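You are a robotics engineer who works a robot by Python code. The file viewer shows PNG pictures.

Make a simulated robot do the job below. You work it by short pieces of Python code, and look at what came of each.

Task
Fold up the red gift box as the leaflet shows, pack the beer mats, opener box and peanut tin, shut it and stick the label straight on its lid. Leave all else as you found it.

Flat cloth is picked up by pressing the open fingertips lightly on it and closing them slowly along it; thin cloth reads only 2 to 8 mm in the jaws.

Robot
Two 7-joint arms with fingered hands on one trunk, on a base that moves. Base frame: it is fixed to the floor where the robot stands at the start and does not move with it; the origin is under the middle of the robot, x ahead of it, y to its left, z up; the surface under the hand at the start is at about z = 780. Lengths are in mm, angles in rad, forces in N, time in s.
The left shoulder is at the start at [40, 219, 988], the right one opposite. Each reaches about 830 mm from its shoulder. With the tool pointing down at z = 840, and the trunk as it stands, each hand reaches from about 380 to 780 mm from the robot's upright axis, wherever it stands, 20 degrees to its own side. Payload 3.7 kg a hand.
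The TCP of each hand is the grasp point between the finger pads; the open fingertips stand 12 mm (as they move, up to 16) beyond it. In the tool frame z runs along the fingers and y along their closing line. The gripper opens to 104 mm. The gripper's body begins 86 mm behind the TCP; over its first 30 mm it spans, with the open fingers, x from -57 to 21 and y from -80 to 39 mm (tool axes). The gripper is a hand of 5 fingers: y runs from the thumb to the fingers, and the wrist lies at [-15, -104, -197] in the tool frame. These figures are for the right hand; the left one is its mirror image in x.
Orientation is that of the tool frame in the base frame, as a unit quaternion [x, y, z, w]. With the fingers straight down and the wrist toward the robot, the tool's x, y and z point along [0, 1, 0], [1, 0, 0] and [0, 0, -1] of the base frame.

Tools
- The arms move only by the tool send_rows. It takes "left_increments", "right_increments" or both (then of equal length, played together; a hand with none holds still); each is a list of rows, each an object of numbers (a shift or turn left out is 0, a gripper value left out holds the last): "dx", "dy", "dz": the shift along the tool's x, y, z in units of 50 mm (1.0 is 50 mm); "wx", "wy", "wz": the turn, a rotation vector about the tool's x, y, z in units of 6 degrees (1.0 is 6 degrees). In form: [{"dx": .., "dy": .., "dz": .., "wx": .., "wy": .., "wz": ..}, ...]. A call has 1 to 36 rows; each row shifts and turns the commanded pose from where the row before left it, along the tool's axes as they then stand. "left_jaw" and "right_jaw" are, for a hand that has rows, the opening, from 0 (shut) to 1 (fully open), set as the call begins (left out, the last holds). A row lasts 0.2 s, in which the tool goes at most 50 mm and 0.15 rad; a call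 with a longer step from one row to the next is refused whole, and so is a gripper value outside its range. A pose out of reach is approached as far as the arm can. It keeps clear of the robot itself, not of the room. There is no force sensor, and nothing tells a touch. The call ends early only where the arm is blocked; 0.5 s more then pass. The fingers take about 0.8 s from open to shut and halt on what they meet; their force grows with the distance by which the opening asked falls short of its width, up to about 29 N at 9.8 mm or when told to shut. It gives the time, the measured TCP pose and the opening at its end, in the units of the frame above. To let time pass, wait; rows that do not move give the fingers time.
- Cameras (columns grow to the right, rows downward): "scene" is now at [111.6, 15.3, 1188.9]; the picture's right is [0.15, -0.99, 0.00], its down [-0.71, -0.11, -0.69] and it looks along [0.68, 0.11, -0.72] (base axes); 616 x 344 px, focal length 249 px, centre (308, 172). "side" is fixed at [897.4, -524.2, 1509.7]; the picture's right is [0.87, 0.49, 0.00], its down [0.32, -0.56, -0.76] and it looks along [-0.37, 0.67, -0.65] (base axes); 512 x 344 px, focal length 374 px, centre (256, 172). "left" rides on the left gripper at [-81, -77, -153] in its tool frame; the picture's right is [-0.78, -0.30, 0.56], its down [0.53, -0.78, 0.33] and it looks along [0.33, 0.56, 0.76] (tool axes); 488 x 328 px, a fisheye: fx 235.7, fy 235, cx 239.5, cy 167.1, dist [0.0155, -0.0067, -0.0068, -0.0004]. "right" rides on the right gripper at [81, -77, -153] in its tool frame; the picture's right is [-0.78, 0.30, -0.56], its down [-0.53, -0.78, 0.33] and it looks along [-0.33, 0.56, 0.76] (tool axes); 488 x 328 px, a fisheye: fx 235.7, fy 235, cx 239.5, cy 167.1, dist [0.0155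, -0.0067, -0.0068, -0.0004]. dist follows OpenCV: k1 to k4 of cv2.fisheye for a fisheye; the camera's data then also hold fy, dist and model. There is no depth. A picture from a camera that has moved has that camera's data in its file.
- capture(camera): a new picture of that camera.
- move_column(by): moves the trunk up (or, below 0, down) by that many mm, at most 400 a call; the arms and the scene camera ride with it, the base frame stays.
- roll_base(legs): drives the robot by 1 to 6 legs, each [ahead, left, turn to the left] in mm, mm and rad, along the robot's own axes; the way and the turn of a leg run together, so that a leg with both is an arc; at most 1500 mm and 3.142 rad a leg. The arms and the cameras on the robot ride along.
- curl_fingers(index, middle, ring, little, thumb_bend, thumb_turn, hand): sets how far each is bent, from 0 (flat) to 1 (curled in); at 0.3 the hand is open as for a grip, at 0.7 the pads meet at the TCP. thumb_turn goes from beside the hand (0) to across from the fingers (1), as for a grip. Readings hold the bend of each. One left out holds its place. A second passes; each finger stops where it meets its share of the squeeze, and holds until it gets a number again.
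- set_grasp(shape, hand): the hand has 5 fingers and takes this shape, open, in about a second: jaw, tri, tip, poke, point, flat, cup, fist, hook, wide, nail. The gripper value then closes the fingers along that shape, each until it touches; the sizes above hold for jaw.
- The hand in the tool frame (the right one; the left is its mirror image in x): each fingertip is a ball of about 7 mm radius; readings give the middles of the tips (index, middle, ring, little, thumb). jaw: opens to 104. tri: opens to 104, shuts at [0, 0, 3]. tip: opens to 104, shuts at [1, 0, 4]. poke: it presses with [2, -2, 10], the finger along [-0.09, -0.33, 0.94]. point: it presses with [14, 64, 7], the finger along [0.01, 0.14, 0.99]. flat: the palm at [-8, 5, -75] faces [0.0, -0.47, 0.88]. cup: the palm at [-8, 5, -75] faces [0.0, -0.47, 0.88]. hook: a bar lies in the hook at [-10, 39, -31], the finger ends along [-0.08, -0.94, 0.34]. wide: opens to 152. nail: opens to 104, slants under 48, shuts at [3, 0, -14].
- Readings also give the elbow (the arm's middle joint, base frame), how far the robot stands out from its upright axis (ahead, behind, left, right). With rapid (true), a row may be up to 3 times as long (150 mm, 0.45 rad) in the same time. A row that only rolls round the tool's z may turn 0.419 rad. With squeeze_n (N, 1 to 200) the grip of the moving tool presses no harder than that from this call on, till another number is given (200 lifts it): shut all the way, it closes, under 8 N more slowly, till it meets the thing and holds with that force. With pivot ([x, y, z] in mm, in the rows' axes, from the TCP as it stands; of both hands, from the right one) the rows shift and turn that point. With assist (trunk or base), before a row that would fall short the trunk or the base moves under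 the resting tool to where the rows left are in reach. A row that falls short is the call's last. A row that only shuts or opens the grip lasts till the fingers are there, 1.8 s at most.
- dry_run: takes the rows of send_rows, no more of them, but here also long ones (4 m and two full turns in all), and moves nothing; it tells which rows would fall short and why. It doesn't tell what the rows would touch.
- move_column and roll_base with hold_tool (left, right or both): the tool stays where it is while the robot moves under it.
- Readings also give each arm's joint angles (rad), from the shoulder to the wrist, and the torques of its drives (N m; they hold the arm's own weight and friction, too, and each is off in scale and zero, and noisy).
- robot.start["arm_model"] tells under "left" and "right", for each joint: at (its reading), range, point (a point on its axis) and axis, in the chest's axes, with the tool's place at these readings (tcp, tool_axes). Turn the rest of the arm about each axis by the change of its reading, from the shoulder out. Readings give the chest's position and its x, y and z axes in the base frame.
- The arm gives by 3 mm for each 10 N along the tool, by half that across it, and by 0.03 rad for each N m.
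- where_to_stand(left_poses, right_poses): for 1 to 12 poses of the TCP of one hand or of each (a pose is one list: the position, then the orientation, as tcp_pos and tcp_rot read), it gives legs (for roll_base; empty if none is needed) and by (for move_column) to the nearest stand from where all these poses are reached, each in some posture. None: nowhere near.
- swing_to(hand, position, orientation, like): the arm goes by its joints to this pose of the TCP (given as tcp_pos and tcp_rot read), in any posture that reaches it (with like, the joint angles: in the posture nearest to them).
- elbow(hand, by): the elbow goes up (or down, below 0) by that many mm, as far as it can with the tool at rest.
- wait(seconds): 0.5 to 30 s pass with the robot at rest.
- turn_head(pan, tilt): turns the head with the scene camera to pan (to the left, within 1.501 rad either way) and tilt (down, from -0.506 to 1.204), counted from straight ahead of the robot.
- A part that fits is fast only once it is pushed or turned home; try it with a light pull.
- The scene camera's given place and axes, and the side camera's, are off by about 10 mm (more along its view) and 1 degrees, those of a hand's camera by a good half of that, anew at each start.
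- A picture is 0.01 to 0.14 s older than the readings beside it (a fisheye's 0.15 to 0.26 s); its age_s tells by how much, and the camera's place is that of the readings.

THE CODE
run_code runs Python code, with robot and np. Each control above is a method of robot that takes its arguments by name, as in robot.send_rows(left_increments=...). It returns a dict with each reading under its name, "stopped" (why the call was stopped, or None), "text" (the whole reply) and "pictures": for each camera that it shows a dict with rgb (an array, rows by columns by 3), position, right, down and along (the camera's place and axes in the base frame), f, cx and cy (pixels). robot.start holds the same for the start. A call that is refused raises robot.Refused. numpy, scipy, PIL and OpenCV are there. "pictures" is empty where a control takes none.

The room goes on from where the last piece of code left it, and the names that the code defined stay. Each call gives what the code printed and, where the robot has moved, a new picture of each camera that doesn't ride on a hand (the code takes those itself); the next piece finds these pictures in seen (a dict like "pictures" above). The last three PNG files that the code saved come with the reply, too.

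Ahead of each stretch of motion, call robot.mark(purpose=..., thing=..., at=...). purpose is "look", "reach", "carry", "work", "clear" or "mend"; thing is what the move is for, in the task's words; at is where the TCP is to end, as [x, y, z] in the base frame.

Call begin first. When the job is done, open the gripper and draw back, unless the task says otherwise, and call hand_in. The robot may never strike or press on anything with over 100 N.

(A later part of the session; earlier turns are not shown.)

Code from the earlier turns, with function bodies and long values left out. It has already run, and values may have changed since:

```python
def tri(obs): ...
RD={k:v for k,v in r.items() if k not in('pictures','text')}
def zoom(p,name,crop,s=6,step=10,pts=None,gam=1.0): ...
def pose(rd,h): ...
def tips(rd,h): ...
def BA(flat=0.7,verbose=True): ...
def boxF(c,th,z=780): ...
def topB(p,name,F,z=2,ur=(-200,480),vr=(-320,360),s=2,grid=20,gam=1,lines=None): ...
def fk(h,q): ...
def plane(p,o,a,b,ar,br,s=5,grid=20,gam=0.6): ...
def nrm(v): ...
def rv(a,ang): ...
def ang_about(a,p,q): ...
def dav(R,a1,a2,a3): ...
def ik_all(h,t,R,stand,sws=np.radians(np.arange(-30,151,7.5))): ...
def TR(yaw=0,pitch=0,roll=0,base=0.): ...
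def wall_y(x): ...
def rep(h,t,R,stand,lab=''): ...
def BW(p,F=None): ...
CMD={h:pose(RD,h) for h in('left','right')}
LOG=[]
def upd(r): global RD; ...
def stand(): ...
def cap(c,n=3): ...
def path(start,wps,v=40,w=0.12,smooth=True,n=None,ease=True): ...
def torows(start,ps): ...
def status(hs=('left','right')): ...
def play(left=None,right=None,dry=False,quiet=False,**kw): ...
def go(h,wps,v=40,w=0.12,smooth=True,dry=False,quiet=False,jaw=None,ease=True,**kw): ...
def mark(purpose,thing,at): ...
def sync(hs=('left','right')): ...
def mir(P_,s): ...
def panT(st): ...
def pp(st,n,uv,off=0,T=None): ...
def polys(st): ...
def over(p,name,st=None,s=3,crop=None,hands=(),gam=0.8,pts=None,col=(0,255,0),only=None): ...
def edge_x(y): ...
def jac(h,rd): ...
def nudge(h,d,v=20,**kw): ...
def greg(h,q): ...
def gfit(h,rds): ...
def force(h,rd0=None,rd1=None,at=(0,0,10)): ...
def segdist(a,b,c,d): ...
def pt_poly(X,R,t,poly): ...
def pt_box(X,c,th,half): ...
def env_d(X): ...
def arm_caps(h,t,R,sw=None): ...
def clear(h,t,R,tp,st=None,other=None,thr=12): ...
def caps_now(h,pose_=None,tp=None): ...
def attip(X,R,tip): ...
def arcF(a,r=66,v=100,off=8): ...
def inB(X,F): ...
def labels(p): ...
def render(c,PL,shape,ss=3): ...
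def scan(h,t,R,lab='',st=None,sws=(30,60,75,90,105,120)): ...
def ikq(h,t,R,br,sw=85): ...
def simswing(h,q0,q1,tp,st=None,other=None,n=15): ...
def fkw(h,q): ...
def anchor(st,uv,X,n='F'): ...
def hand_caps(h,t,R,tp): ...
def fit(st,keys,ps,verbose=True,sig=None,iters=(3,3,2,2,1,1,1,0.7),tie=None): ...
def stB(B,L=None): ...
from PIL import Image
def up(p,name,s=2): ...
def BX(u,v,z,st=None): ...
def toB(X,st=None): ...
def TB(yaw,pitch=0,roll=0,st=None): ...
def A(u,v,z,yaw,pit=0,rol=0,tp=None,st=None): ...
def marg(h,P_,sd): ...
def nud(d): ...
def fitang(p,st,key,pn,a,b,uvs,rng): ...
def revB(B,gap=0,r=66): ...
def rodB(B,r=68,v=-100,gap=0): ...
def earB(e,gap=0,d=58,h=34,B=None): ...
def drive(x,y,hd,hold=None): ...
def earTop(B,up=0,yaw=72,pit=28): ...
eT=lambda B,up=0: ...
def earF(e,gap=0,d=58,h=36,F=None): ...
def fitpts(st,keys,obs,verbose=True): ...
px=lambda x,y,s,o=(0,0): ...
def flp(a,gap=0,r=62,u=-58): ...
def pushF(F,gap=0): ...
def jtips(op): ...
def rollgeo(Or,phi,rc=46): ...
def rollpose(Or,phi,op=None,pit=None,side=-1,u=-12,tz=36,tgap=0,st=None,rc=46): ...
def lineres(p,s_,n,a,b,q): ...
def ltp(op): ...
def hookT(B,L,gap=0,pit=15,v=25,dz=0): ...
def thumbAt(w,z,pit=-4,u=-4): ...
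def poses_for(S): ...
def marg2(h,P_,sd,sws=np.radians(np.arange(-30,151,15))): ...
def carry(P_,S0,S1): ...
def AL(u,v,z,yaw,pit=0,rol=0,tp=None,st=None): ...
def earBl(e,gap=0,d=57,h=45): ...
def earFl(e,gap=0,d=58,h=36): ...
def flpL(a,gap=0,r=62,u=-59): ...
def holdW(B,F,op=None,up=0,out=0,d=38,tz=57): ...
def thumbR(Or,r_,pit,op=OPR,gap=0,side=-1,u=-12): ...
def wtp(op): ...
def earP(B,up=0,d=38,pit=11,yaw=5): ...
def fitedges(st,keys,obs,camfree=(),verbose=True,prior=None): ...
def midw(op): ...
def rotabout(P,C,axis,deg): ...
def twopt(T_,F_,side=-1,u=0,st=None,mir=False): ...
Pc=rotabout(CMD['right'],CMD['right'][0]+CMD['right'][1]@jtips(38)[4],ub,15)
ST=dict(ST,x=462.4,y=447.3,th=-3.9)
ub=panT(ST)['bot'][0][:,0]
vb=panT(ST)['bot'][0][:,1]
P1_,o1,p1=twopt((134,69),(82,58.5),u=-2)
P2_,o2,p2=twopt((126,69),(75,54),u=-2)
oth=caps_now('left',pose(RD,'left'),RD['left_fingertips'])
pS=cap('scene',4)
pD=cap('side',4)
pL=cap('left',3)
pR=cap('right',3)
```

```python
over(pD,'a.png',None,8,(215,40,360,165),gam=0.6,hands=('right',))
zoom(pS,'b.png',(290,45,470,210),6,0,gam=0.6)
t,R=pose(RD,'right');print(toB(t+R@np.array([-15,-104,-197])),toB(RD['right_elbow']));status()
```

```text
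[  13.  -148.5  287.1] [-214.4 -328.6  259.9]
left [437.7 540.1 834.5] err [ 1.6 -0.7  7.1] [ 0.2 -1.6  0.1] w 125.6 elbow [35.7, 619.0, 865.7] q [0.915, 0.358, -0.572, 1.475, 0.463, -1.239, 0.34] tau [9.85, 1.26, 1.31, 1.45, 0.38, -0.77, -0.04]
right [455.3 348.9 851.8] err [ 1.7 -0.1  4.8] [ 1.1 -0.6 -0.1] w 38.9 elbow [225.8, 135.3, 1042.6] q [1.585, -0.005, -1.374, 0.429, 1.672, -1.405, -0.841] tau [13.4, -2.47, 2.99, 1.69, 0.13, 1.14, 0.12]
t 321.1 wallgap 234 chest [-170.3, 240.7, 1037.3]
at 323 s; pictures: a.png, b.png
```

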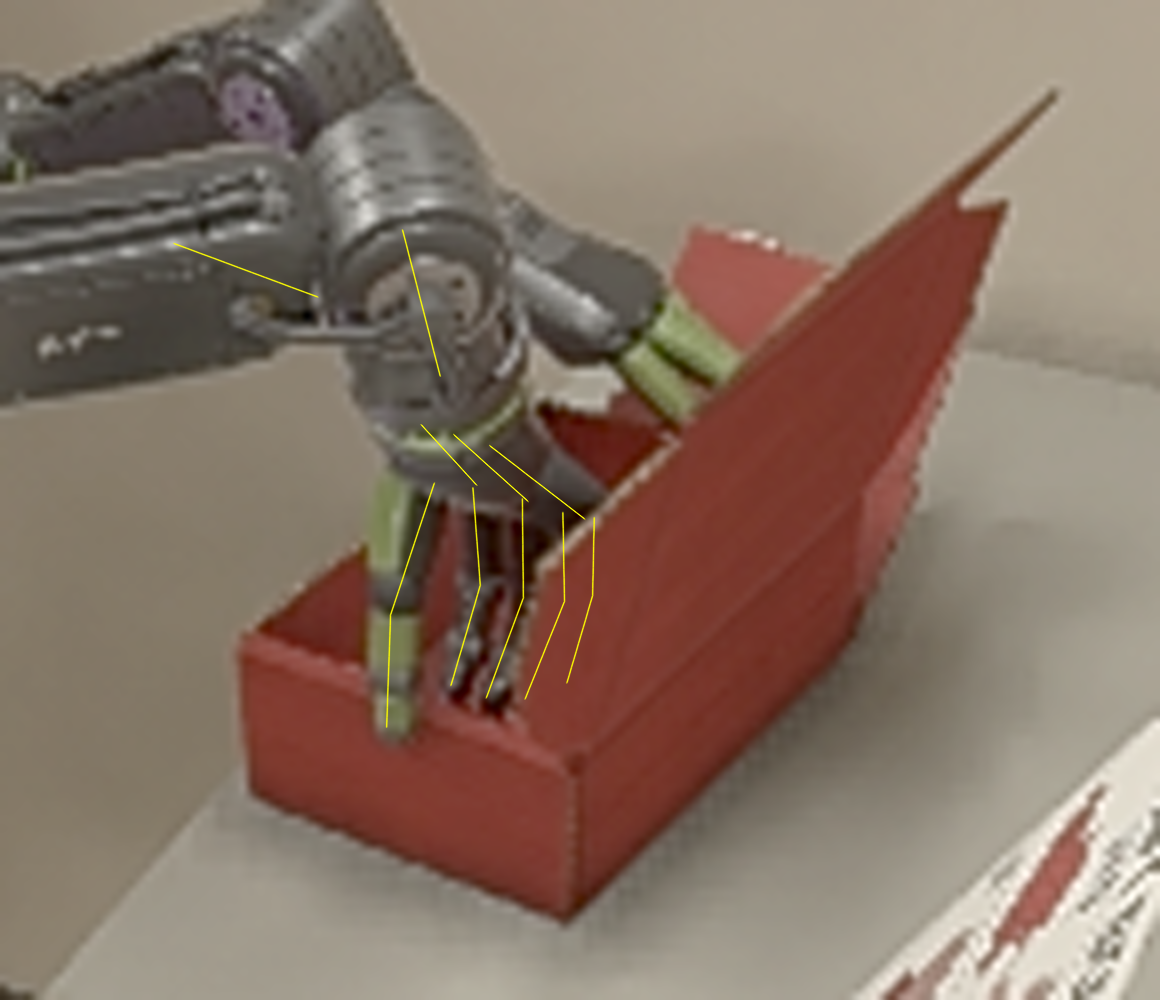

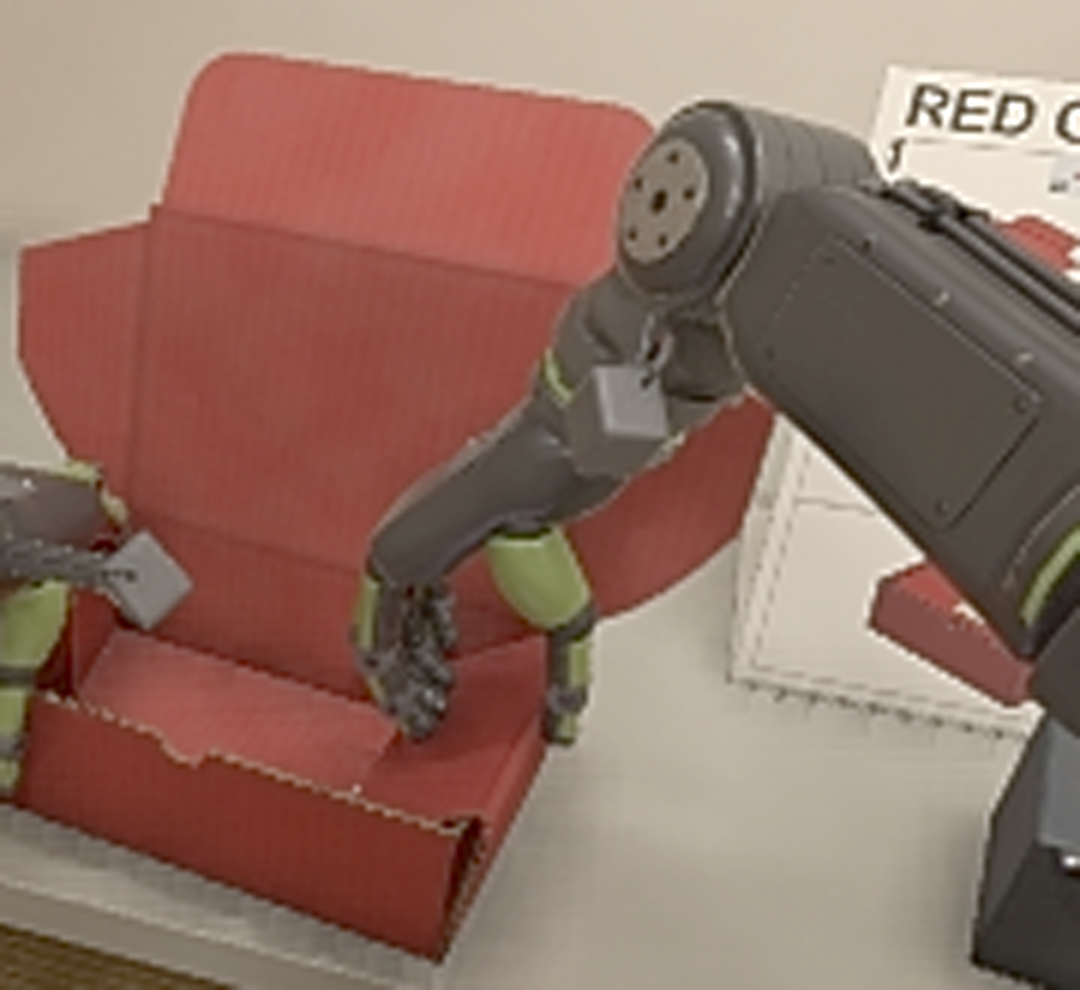

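```python
ST=dict(ST,x=462.8,y=450.7,th=-4.6);ub=panT(ST)['bot'][0][:,0];vb=panT(ST)['bot'][0][:,1]
Pl=rotabout(CMD['left'],BX(-82,92,77),vb,-2.6);Pl=(Pl[0]+ub*2.5+vb*3,Pl[1])
mark('mend','back wall of the gift box',Pl[0])
play(left=path(CMD['left'],[Pl],n=3),quiet=True)
print(RD['right_width'],force('right'),force('left'),RD['left_width'],toB(tips(RD,'right'))[[1,4]].tolist(),toB(tips(RD,'left'))[[1,4]].tolist())
pS=cap('scene',4); pD=cap('side',4); pL=cap('left',3); pR=cap('right',3)
zoom(pL,'a.png',(160,0,488,310),4,20,gam=0.6)
zoom(pR,'b.png',(100,40,400,328),4,20,gam=0.6)
zoom(pS,'c.png',(275,115,405,220),9,10,gam=0.6)
st=fit(dict(ST,L=-8),['x','y','th','B','L'],[pS,pD])
```

```text
37.7 [-0.6 -3.6 13. ] [-0.   0.6  6.8] 125.4 [[12.7, -76.2, 59.7], [2.2, -130.7, 75.7]] [[37.1, 109.9, 78.6], [-93.3, 82.1, 37.0]]
{'x': 463.3, 'y': 454.1, 'th': -4.6, 'B': 89.4, 'L': -11.8}
at 324 s; pictures: scene, side, a.png, b.png, c.png
```

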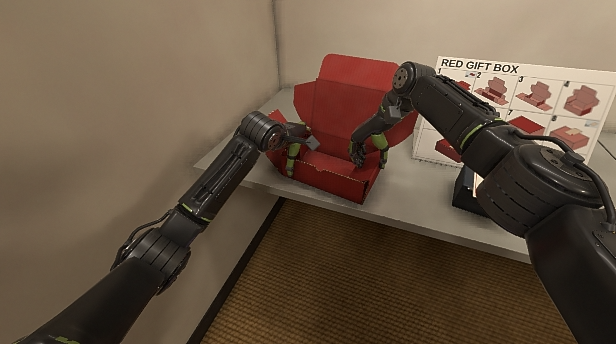

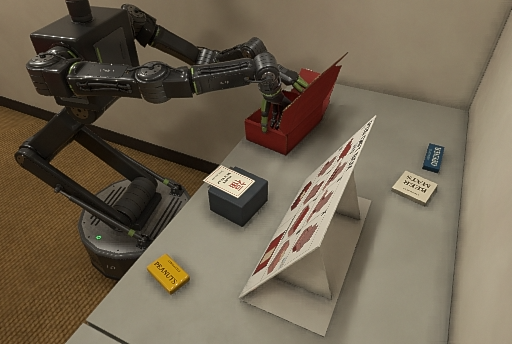

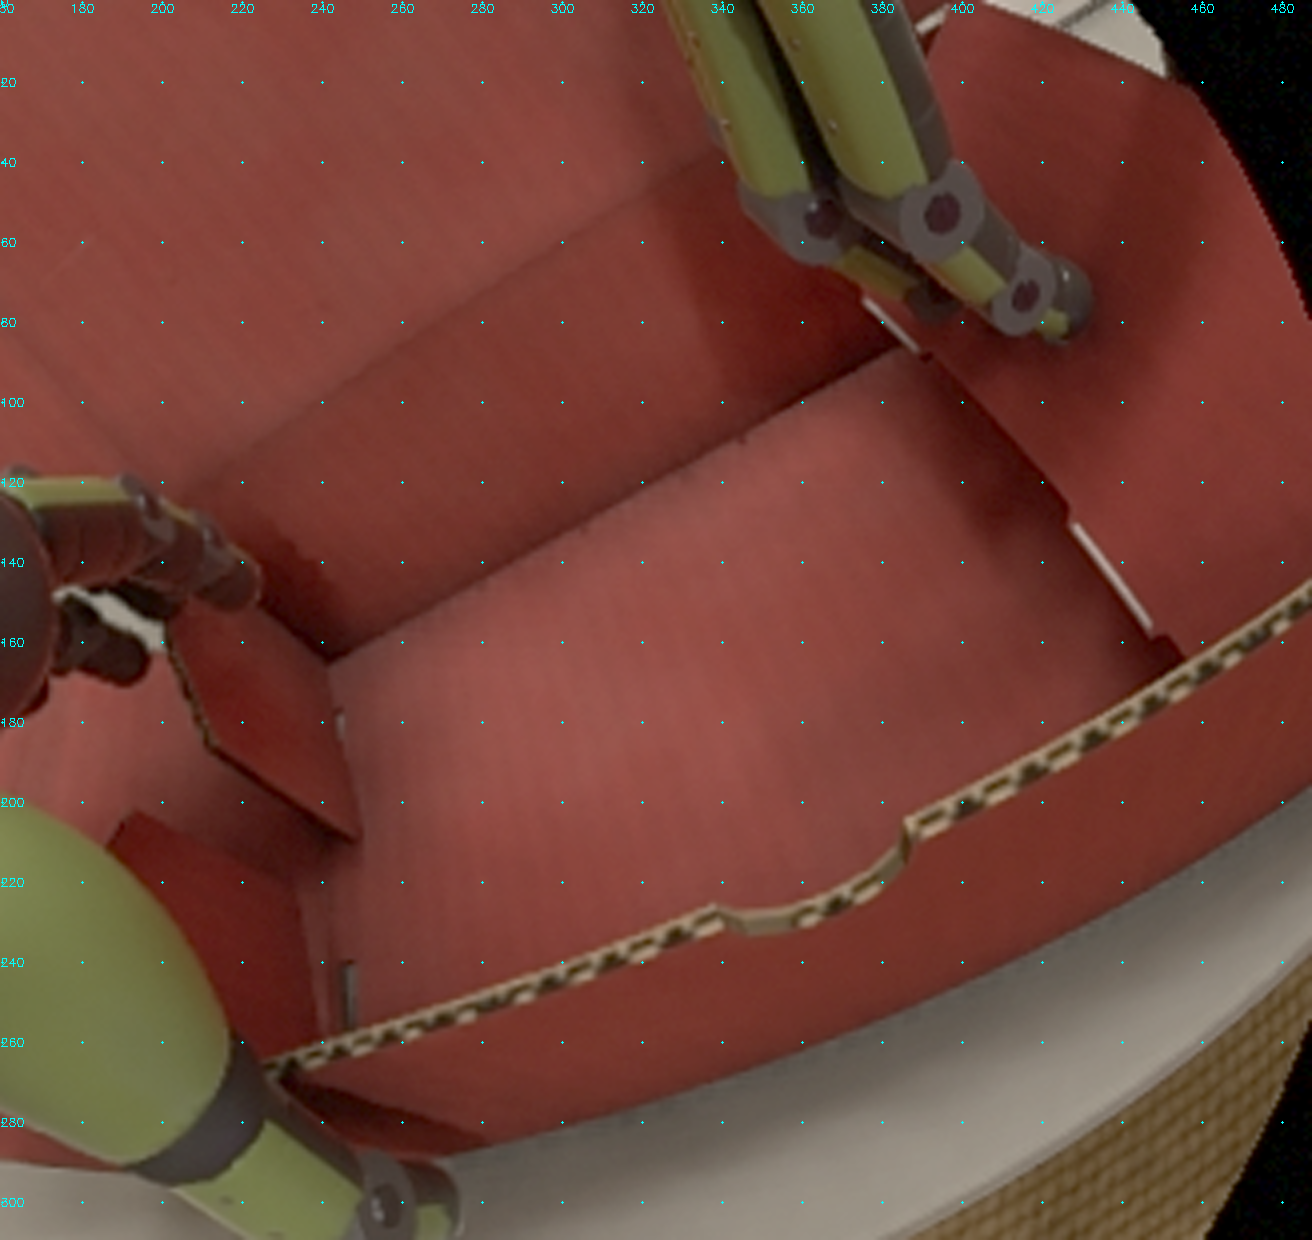

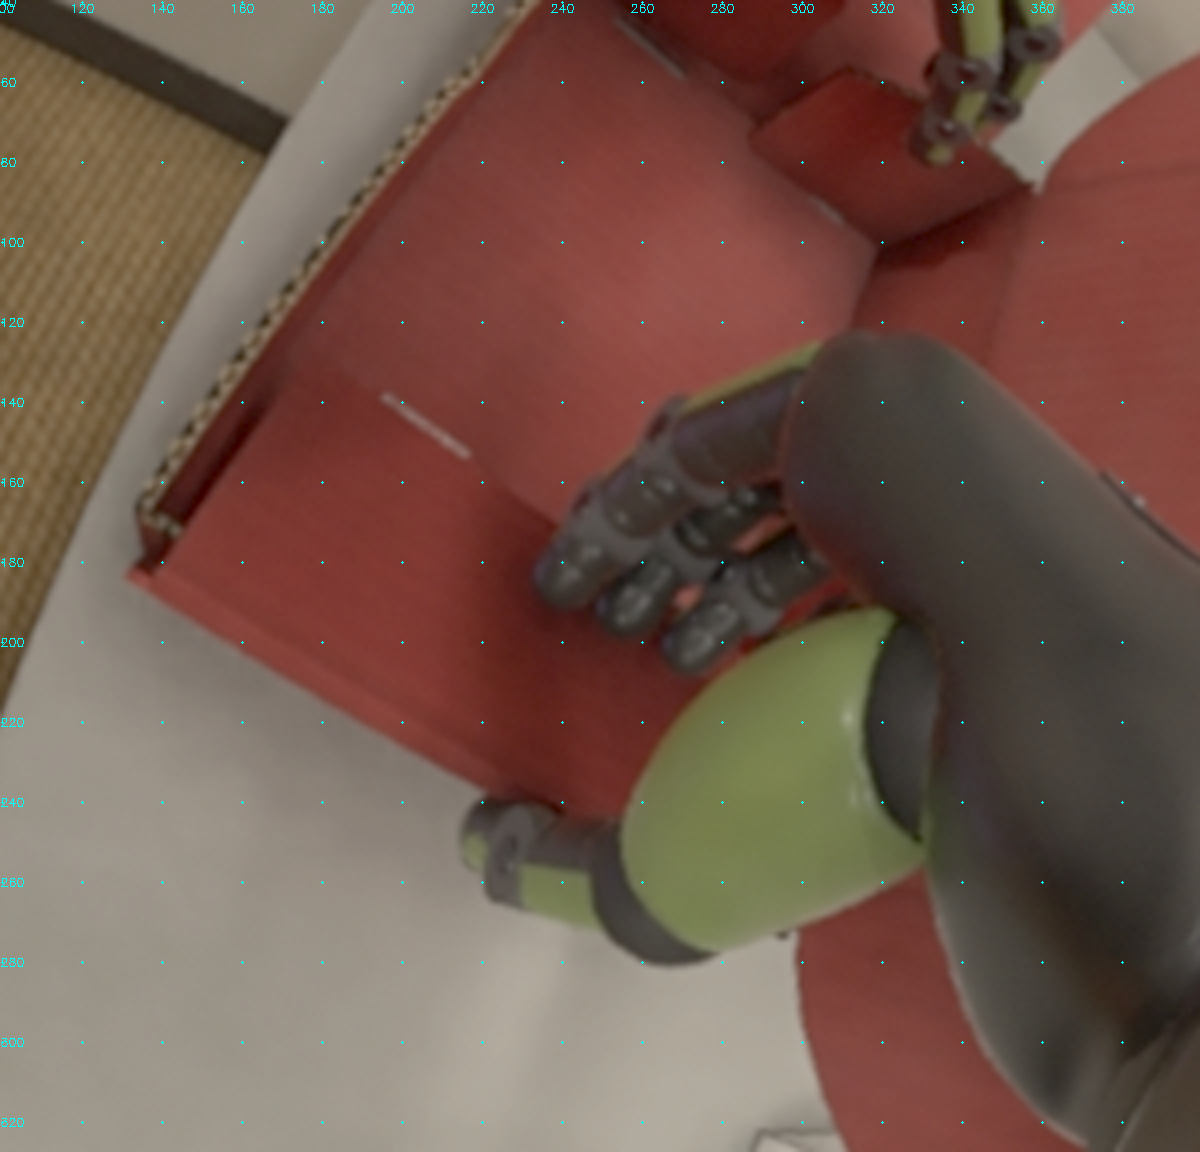

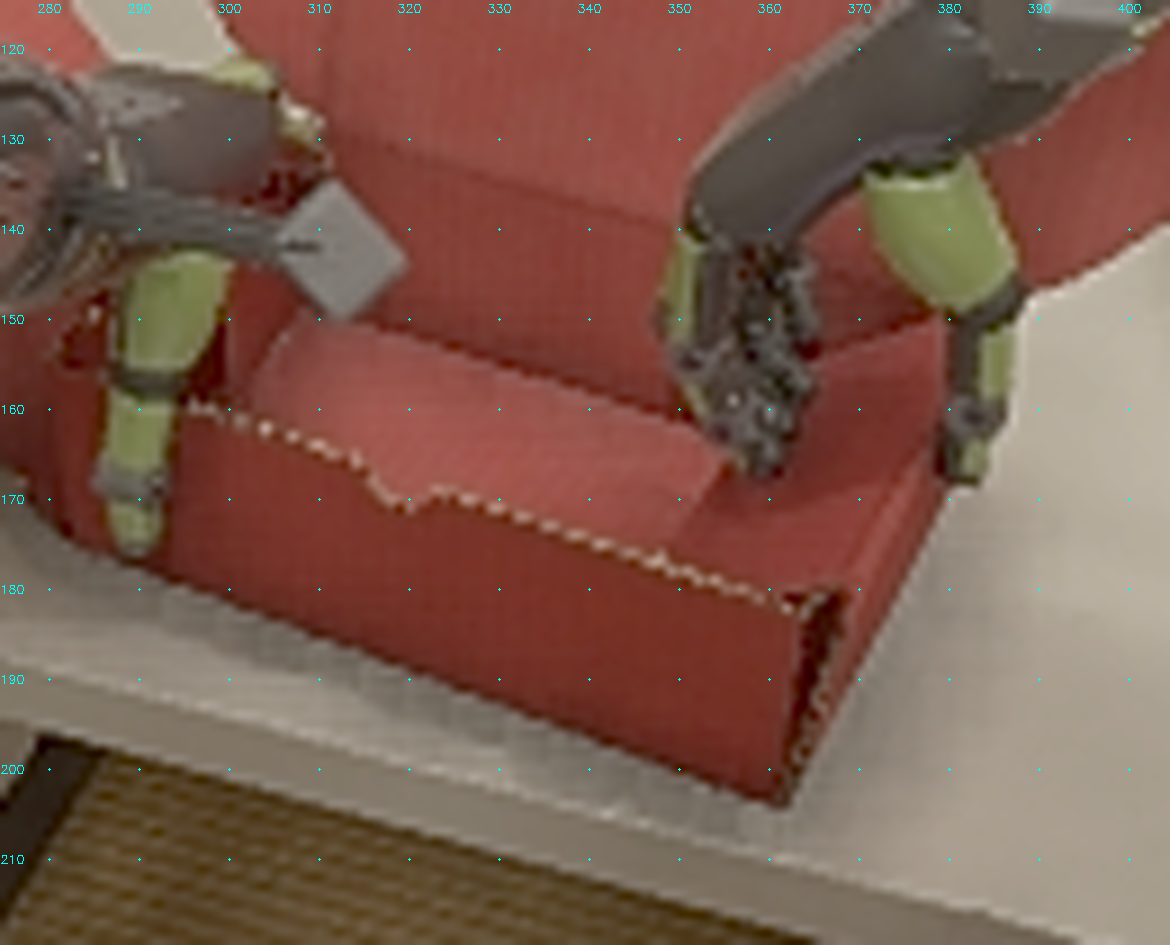

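```python
pL=cap('left',6);pR=cap('right',6);pD=cap('side',8)
obs=[(pL,'F',(-153,-117),(-153,117),0,[(230,266),(290,246.5),(338,228),(390,205),(440,178),(486,148)]),
(pL,'bot',(-77.5,-117),(-77.5,117),-1,[(280,287),(360,262),(440,223.5),(486,195)]),
(pL,'bot',(75.2,-117),(75.2,117),1.3,[(252,159.5),(320,123),(380,89)]),(pL,'bot',(75.2,115.7),None,1.3,(241.5,165)),(pL,'bot',(-25,114.5),None,1.3,(246.5,240)),
(pL,'B',(153,-117),(153,117),1.3,[(220,113),(280,74),(320,49)])]
s1=fitedges(dict(ST,F=87,B=90),['x','y','th','F','B'],obs,camfree=[pL],prior={'x':1.5,'y':1.5,'th':0.4})
s1.update(L=-11.8,Or=84.5,Sr=20,Ir=110)
a=zoom(pL,None,(370,0,460,50),12,10,gam=0.55);b=over(pL,None,s1,12,(370,0,460,50),gam=0.55,only=['B','Dr','Ir','Sr','L'])
Image.fromarray(np.vstack([a,b])).save('a.png')
a=zoom(pR,None,(265,240,335,310),9,10,gam=0.55);b=over(pR,None,s1,9,(265,240,335,310),gam=0.55,only=['B','Dr','Or','Sr','L'])
Image.fromarray(np.hstack([a,b])).save('b.png')
a=zoom(pD,None,(270,118,300,148),20,5,gam=0.55);b=over(pD,None,s1,20,(270,118,300,148),gam=0.55,only=['B','Dr','Or','Sr','L'])
Image.fromarray(np.hstack([a,b])).save('c.png')
```

```text
{'x': 463.4, 'y': 451.0, 'th': -4.6, 'F': 86.4, 'B': 91.4} [-0.9  0.1 -0.1 -2.5 -1.1  0.4] res [-0.3  0.2  0.3 -0.1 -0.  -0.2 -0.2 -0.3  0.9  0.1  0.3 -0.9 -0.3  0.2
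  0.6  0.3 -0.1  0.3 -0.4  0.2  0.4  0.2 -0.  -1.2  0.1 -0.1 -0.8 -0.4
  0.1]
at 324 s; pictures: a.png, b.png, c.png
```

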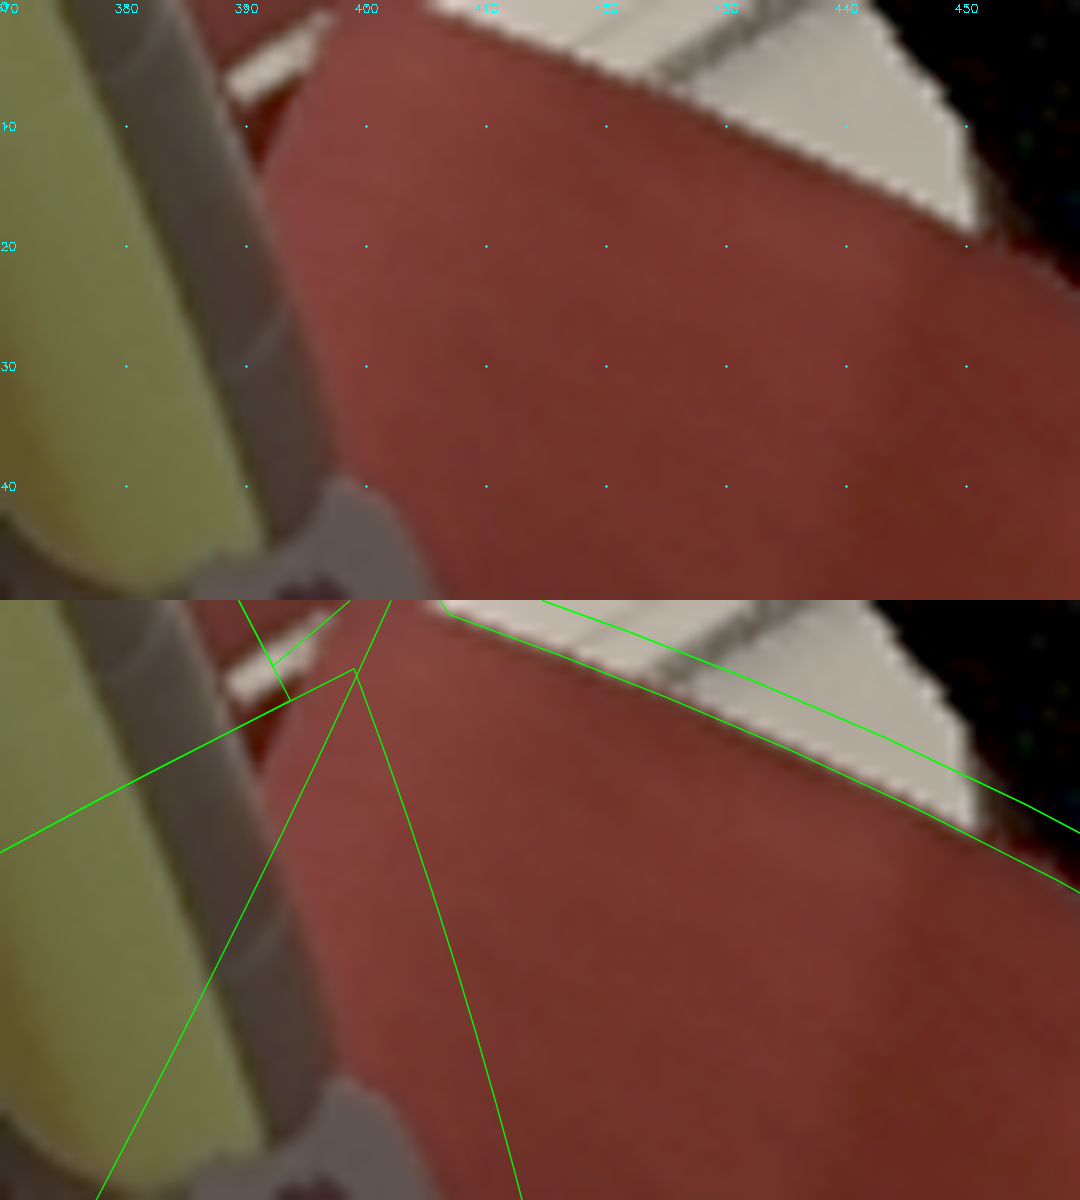

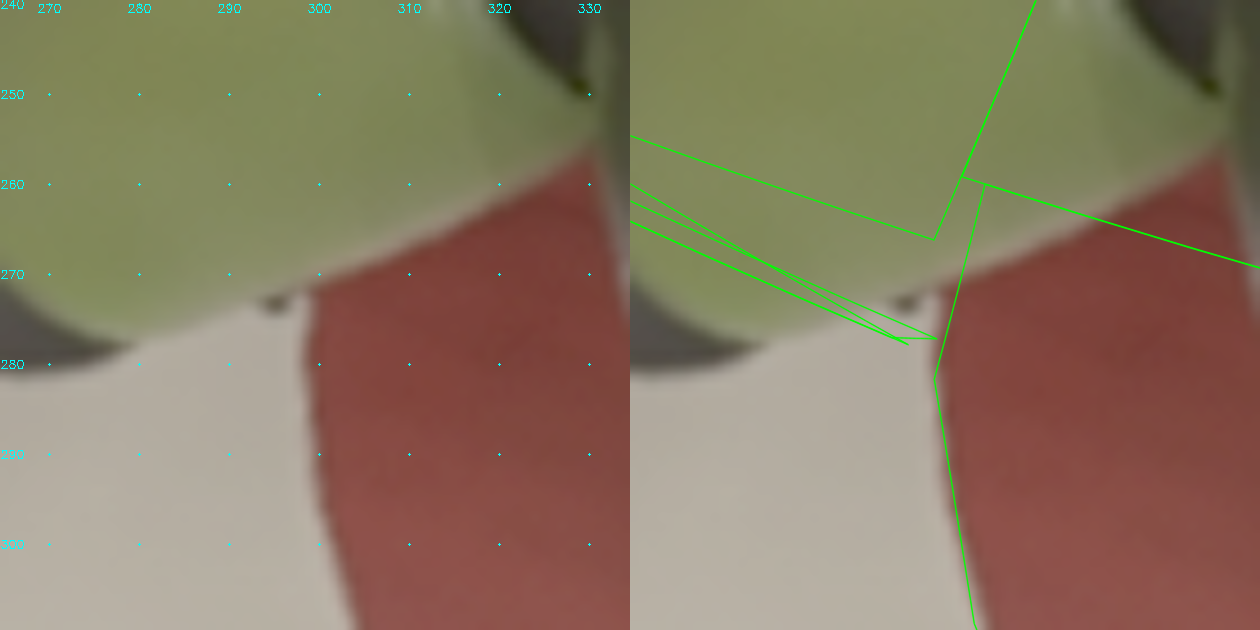

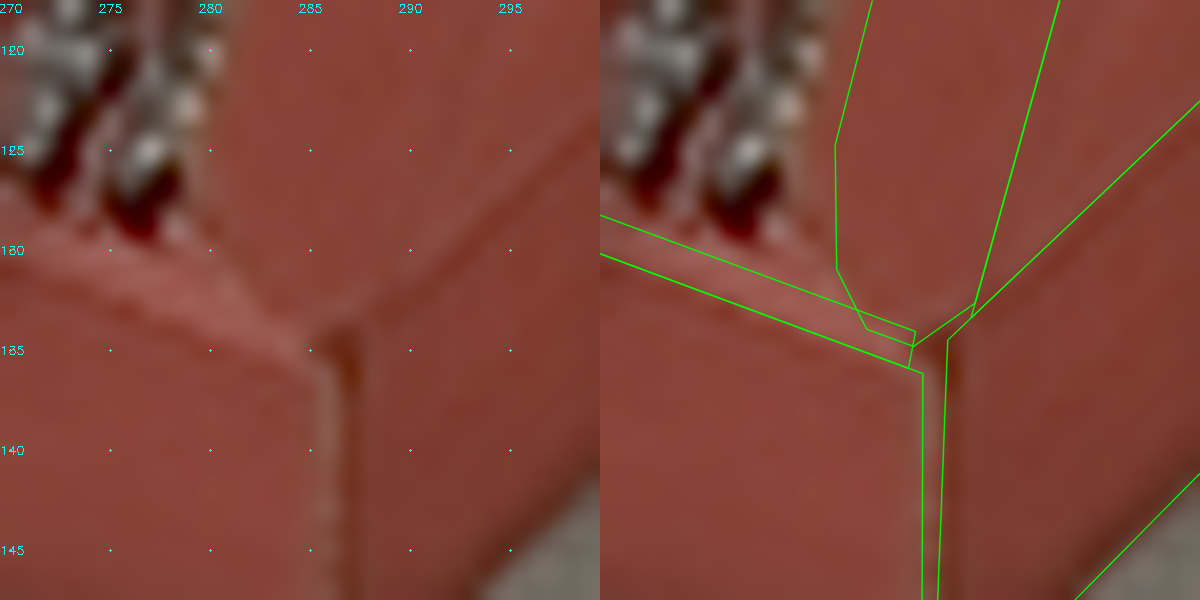

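```python
ST=dict(s1);ub=panT(ST)['bot'][0][:,0];vb=panT(ST)['bot'][0][:,1]
Pl=rotabout(CMD['left'],BX(-82,85,77),vb,-2.2);Pl=(Pl[0]+ub*2.5+vb*2,Pl[1])
mark('mend','back wall of the gift box',Pl[0])
play(left=path(CMD['left'],[Pl],n=3),quiet=True)
print(RD['right_width'],force('right'),force('left'),RD['left_width'],toB(tips(RD,'right'))[[1,4]].tolist(),toB(tips(RD,'left'))[[1,4]].tolist())
pS=cap('scene',4); pD=cap('side',4); pL=cap('left',3); pR=cap('right',3)
zoom(pL,'a.png',(160,0,488,310),4,20,gam=0.6)
zoom(pR,'b.png',(100,40,400,328),4,20,gam=0.6)
zoom(pS,'c.png',(275,115,405,220),9,10,gam=0.6)
st=fit(dict(ST,L=-8),['x','y','th','B','L'],[pS,pD])
```

```text
37.4 [ 0.2 -2.6 13.2] [-1.2  0.2  4.2] 124.3 [[12.7, -76.3, 59.4], [1.7, -130.2, 75.8]] [[38.1, 111.3, 78.6], [-90.1, 83.5, 36.4]]
{'x': 463.9, 'y': 454.4, 'th': -4.7, 'B': 89.9, 'L': -13.5}
at 325 s; pictures: scene, side, a.png, b.png, c.png
```

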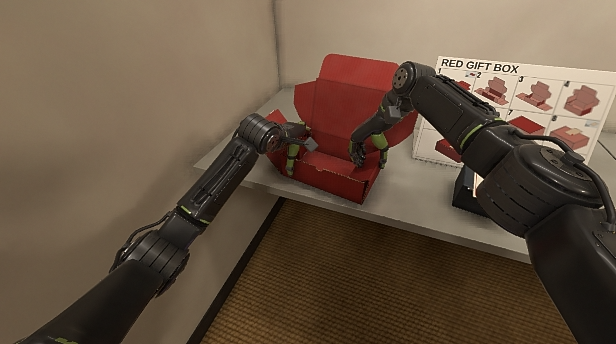

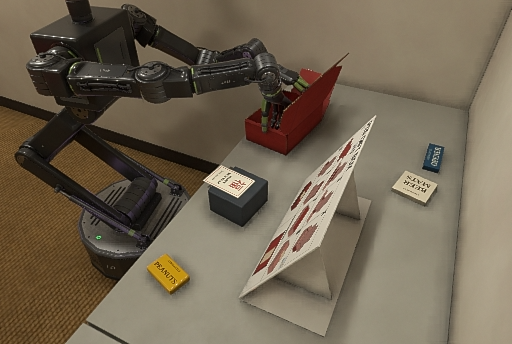

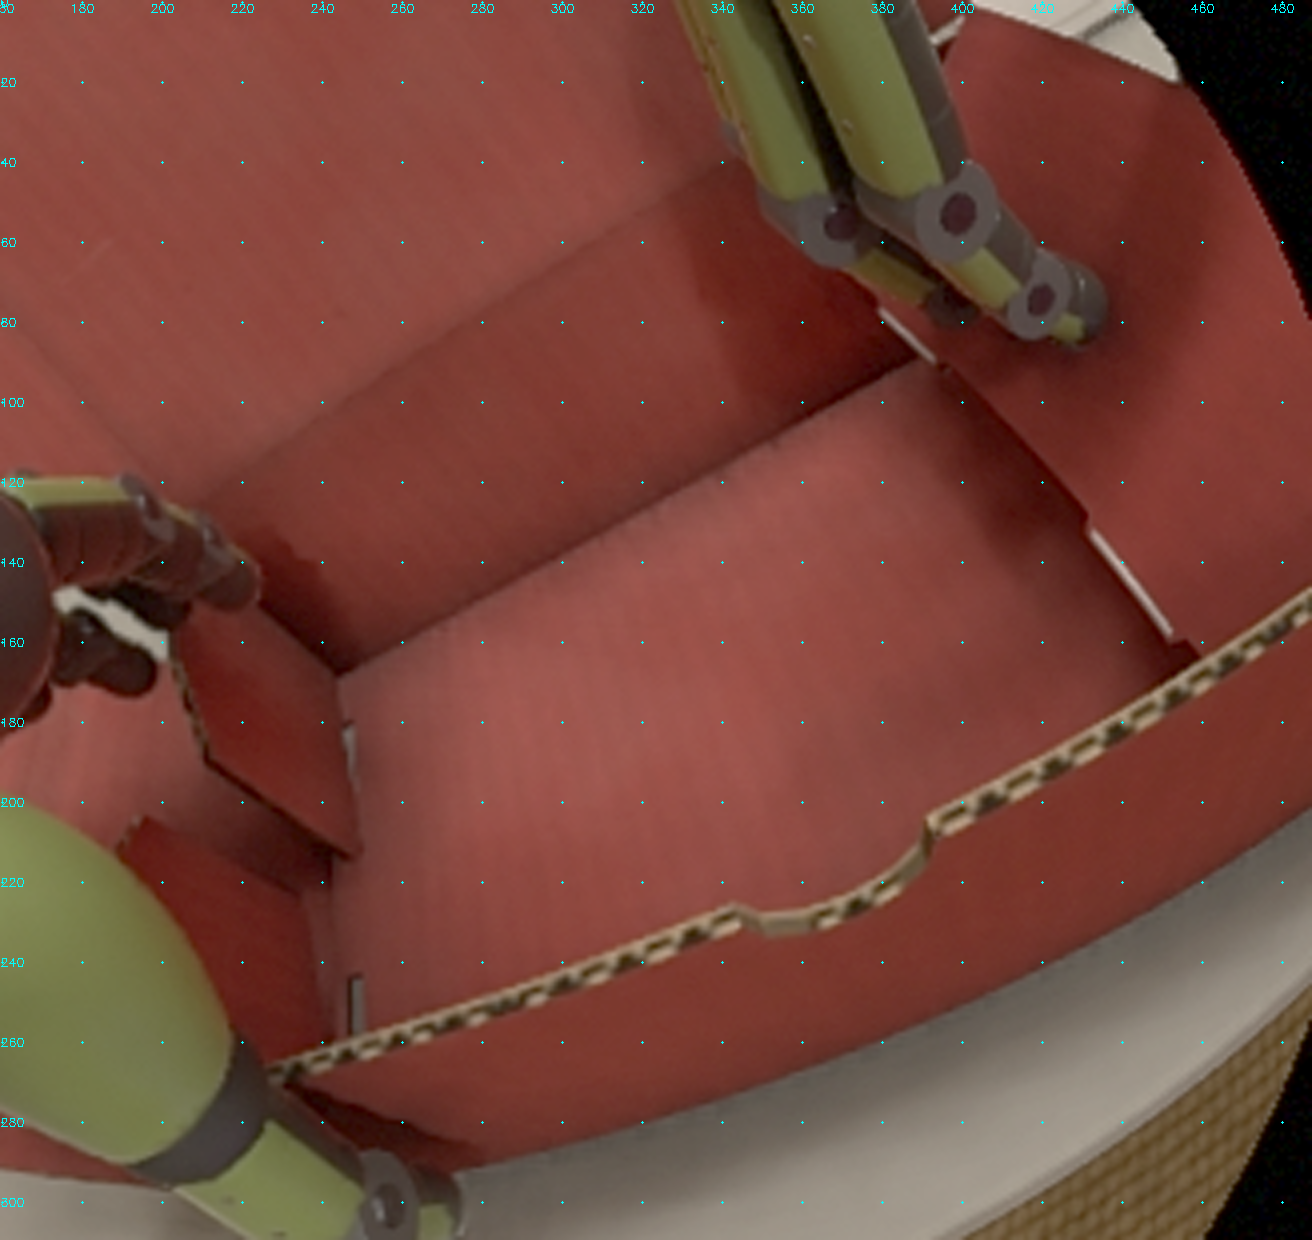

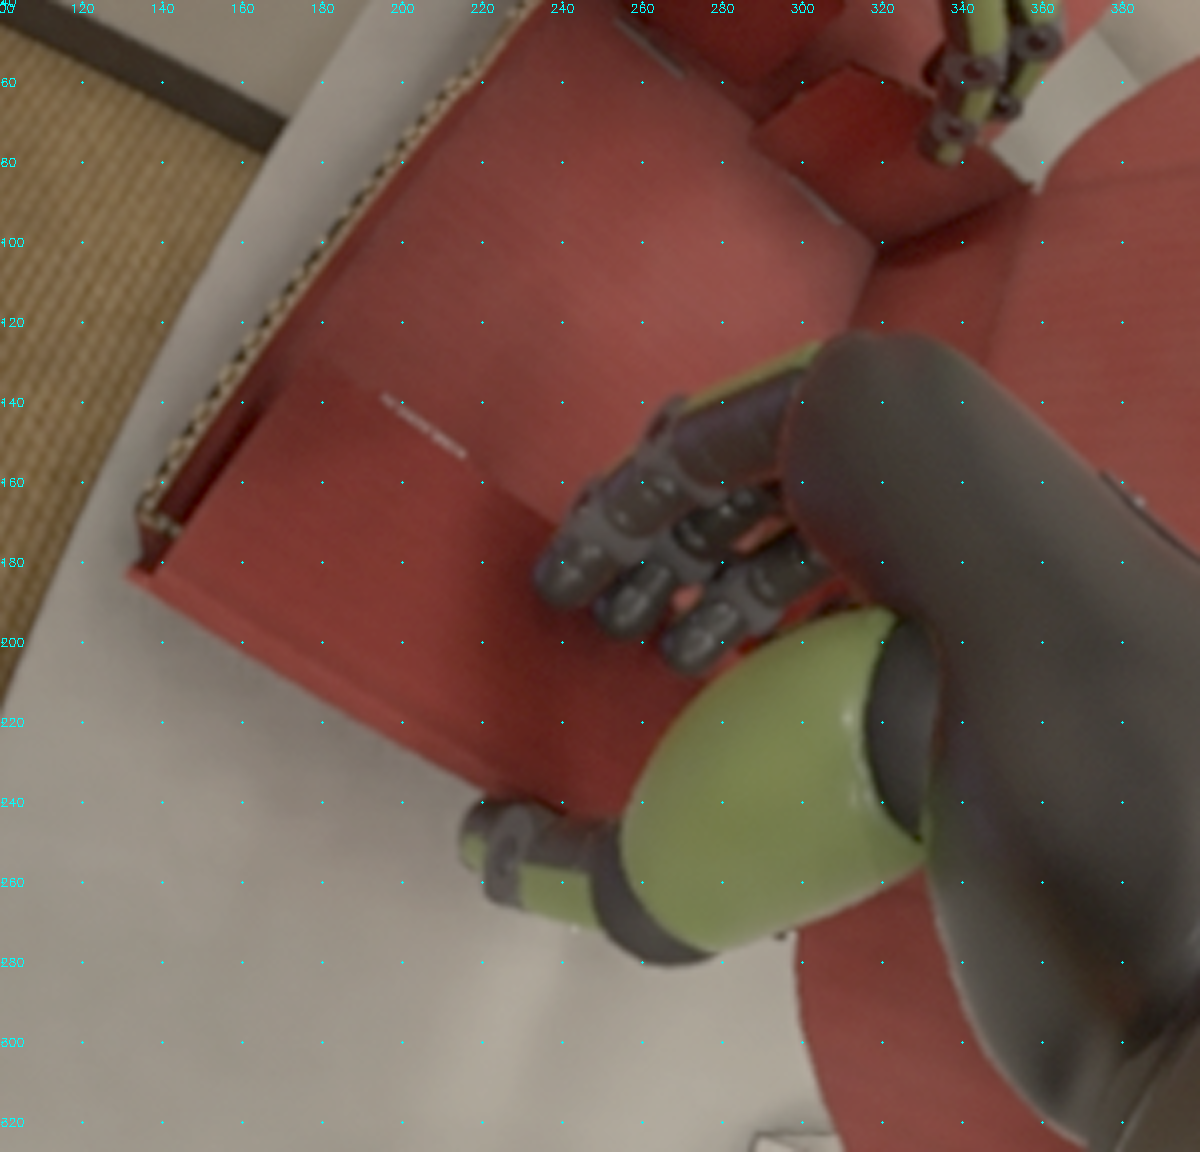

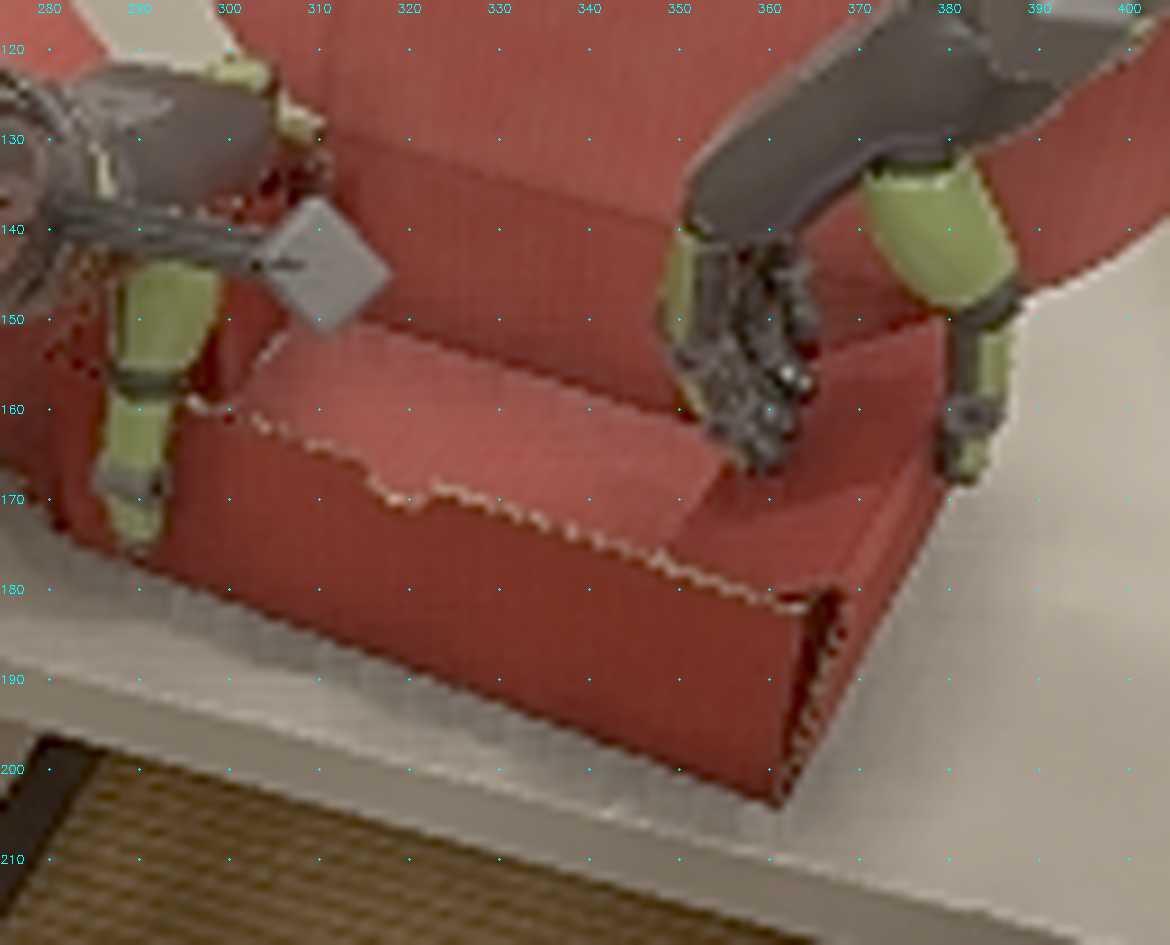

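```python
ST=dict(ST,x=463.9,y=451.8,th=-4.7)
P1_,o1,p1=twopt((142,73),(92,90),u=-2);print(o1,p1)
mark('mend','right side wall of the gift box',P1_[0])
play(right=path(CMD['right'],[P1_],n=6),quiet=True)
print(RD['right_width'],force('right'),force('left'),RD['left_width'],toB(tips(RD,'right'))[[1,4]].tolist(),toB(tips(RD,'left'))[[1,4]].tolist());status(['right'])
pS=cap('scene',4); pD=cap('side',4); pL=cap('left',3); pR=cap('right',3)
zoom(pL,'a.png',(160,0,488,310),4,20,gam=0.6)
zoom(pR,'b.png',(100,40,400,328),4,20,gam=0.6)
zoom(pS,'c.png',(275,115,405,220),9,10,gam=0.6)
st=fit(dict(ST,L=-6),['x','y','th','B','L'],[pS,pD])
```

```text
37.81098370604357 18.77803322244554
39.9 [ 0.1  0.3 -0.1] [ 0.2  0.  -0.1] 117.0 [[9.4, -90.0, 88.5], [-1.7, -142.1, 72.2]] [[33.0, 110.3, 66.9], [-87.3, 84.5, 30.5]]
right [452.6 337.  866.2] err [ 0.5  2.  -1.2] [-0.6  0.1 -0.2] w 39.9 elbow [227.3, -15.0, 976.9] q [1.318, 0.454, -1.108, 1.059, 1.88, -1.045, -0.859] tau [18.48, 0.36, 6.91, 2.38, 0.84, 0.65, 0.17]
t 327.6 wallgap 232 chest [-166.5, 242.1, 1041.0]
{'x': 466.7, 'y': 460.1, 'th': -7.4, 'B': 82.9, 'L': -2.8}
at 328 s; pictures: scene, side, a.png, b.png, c.png
```

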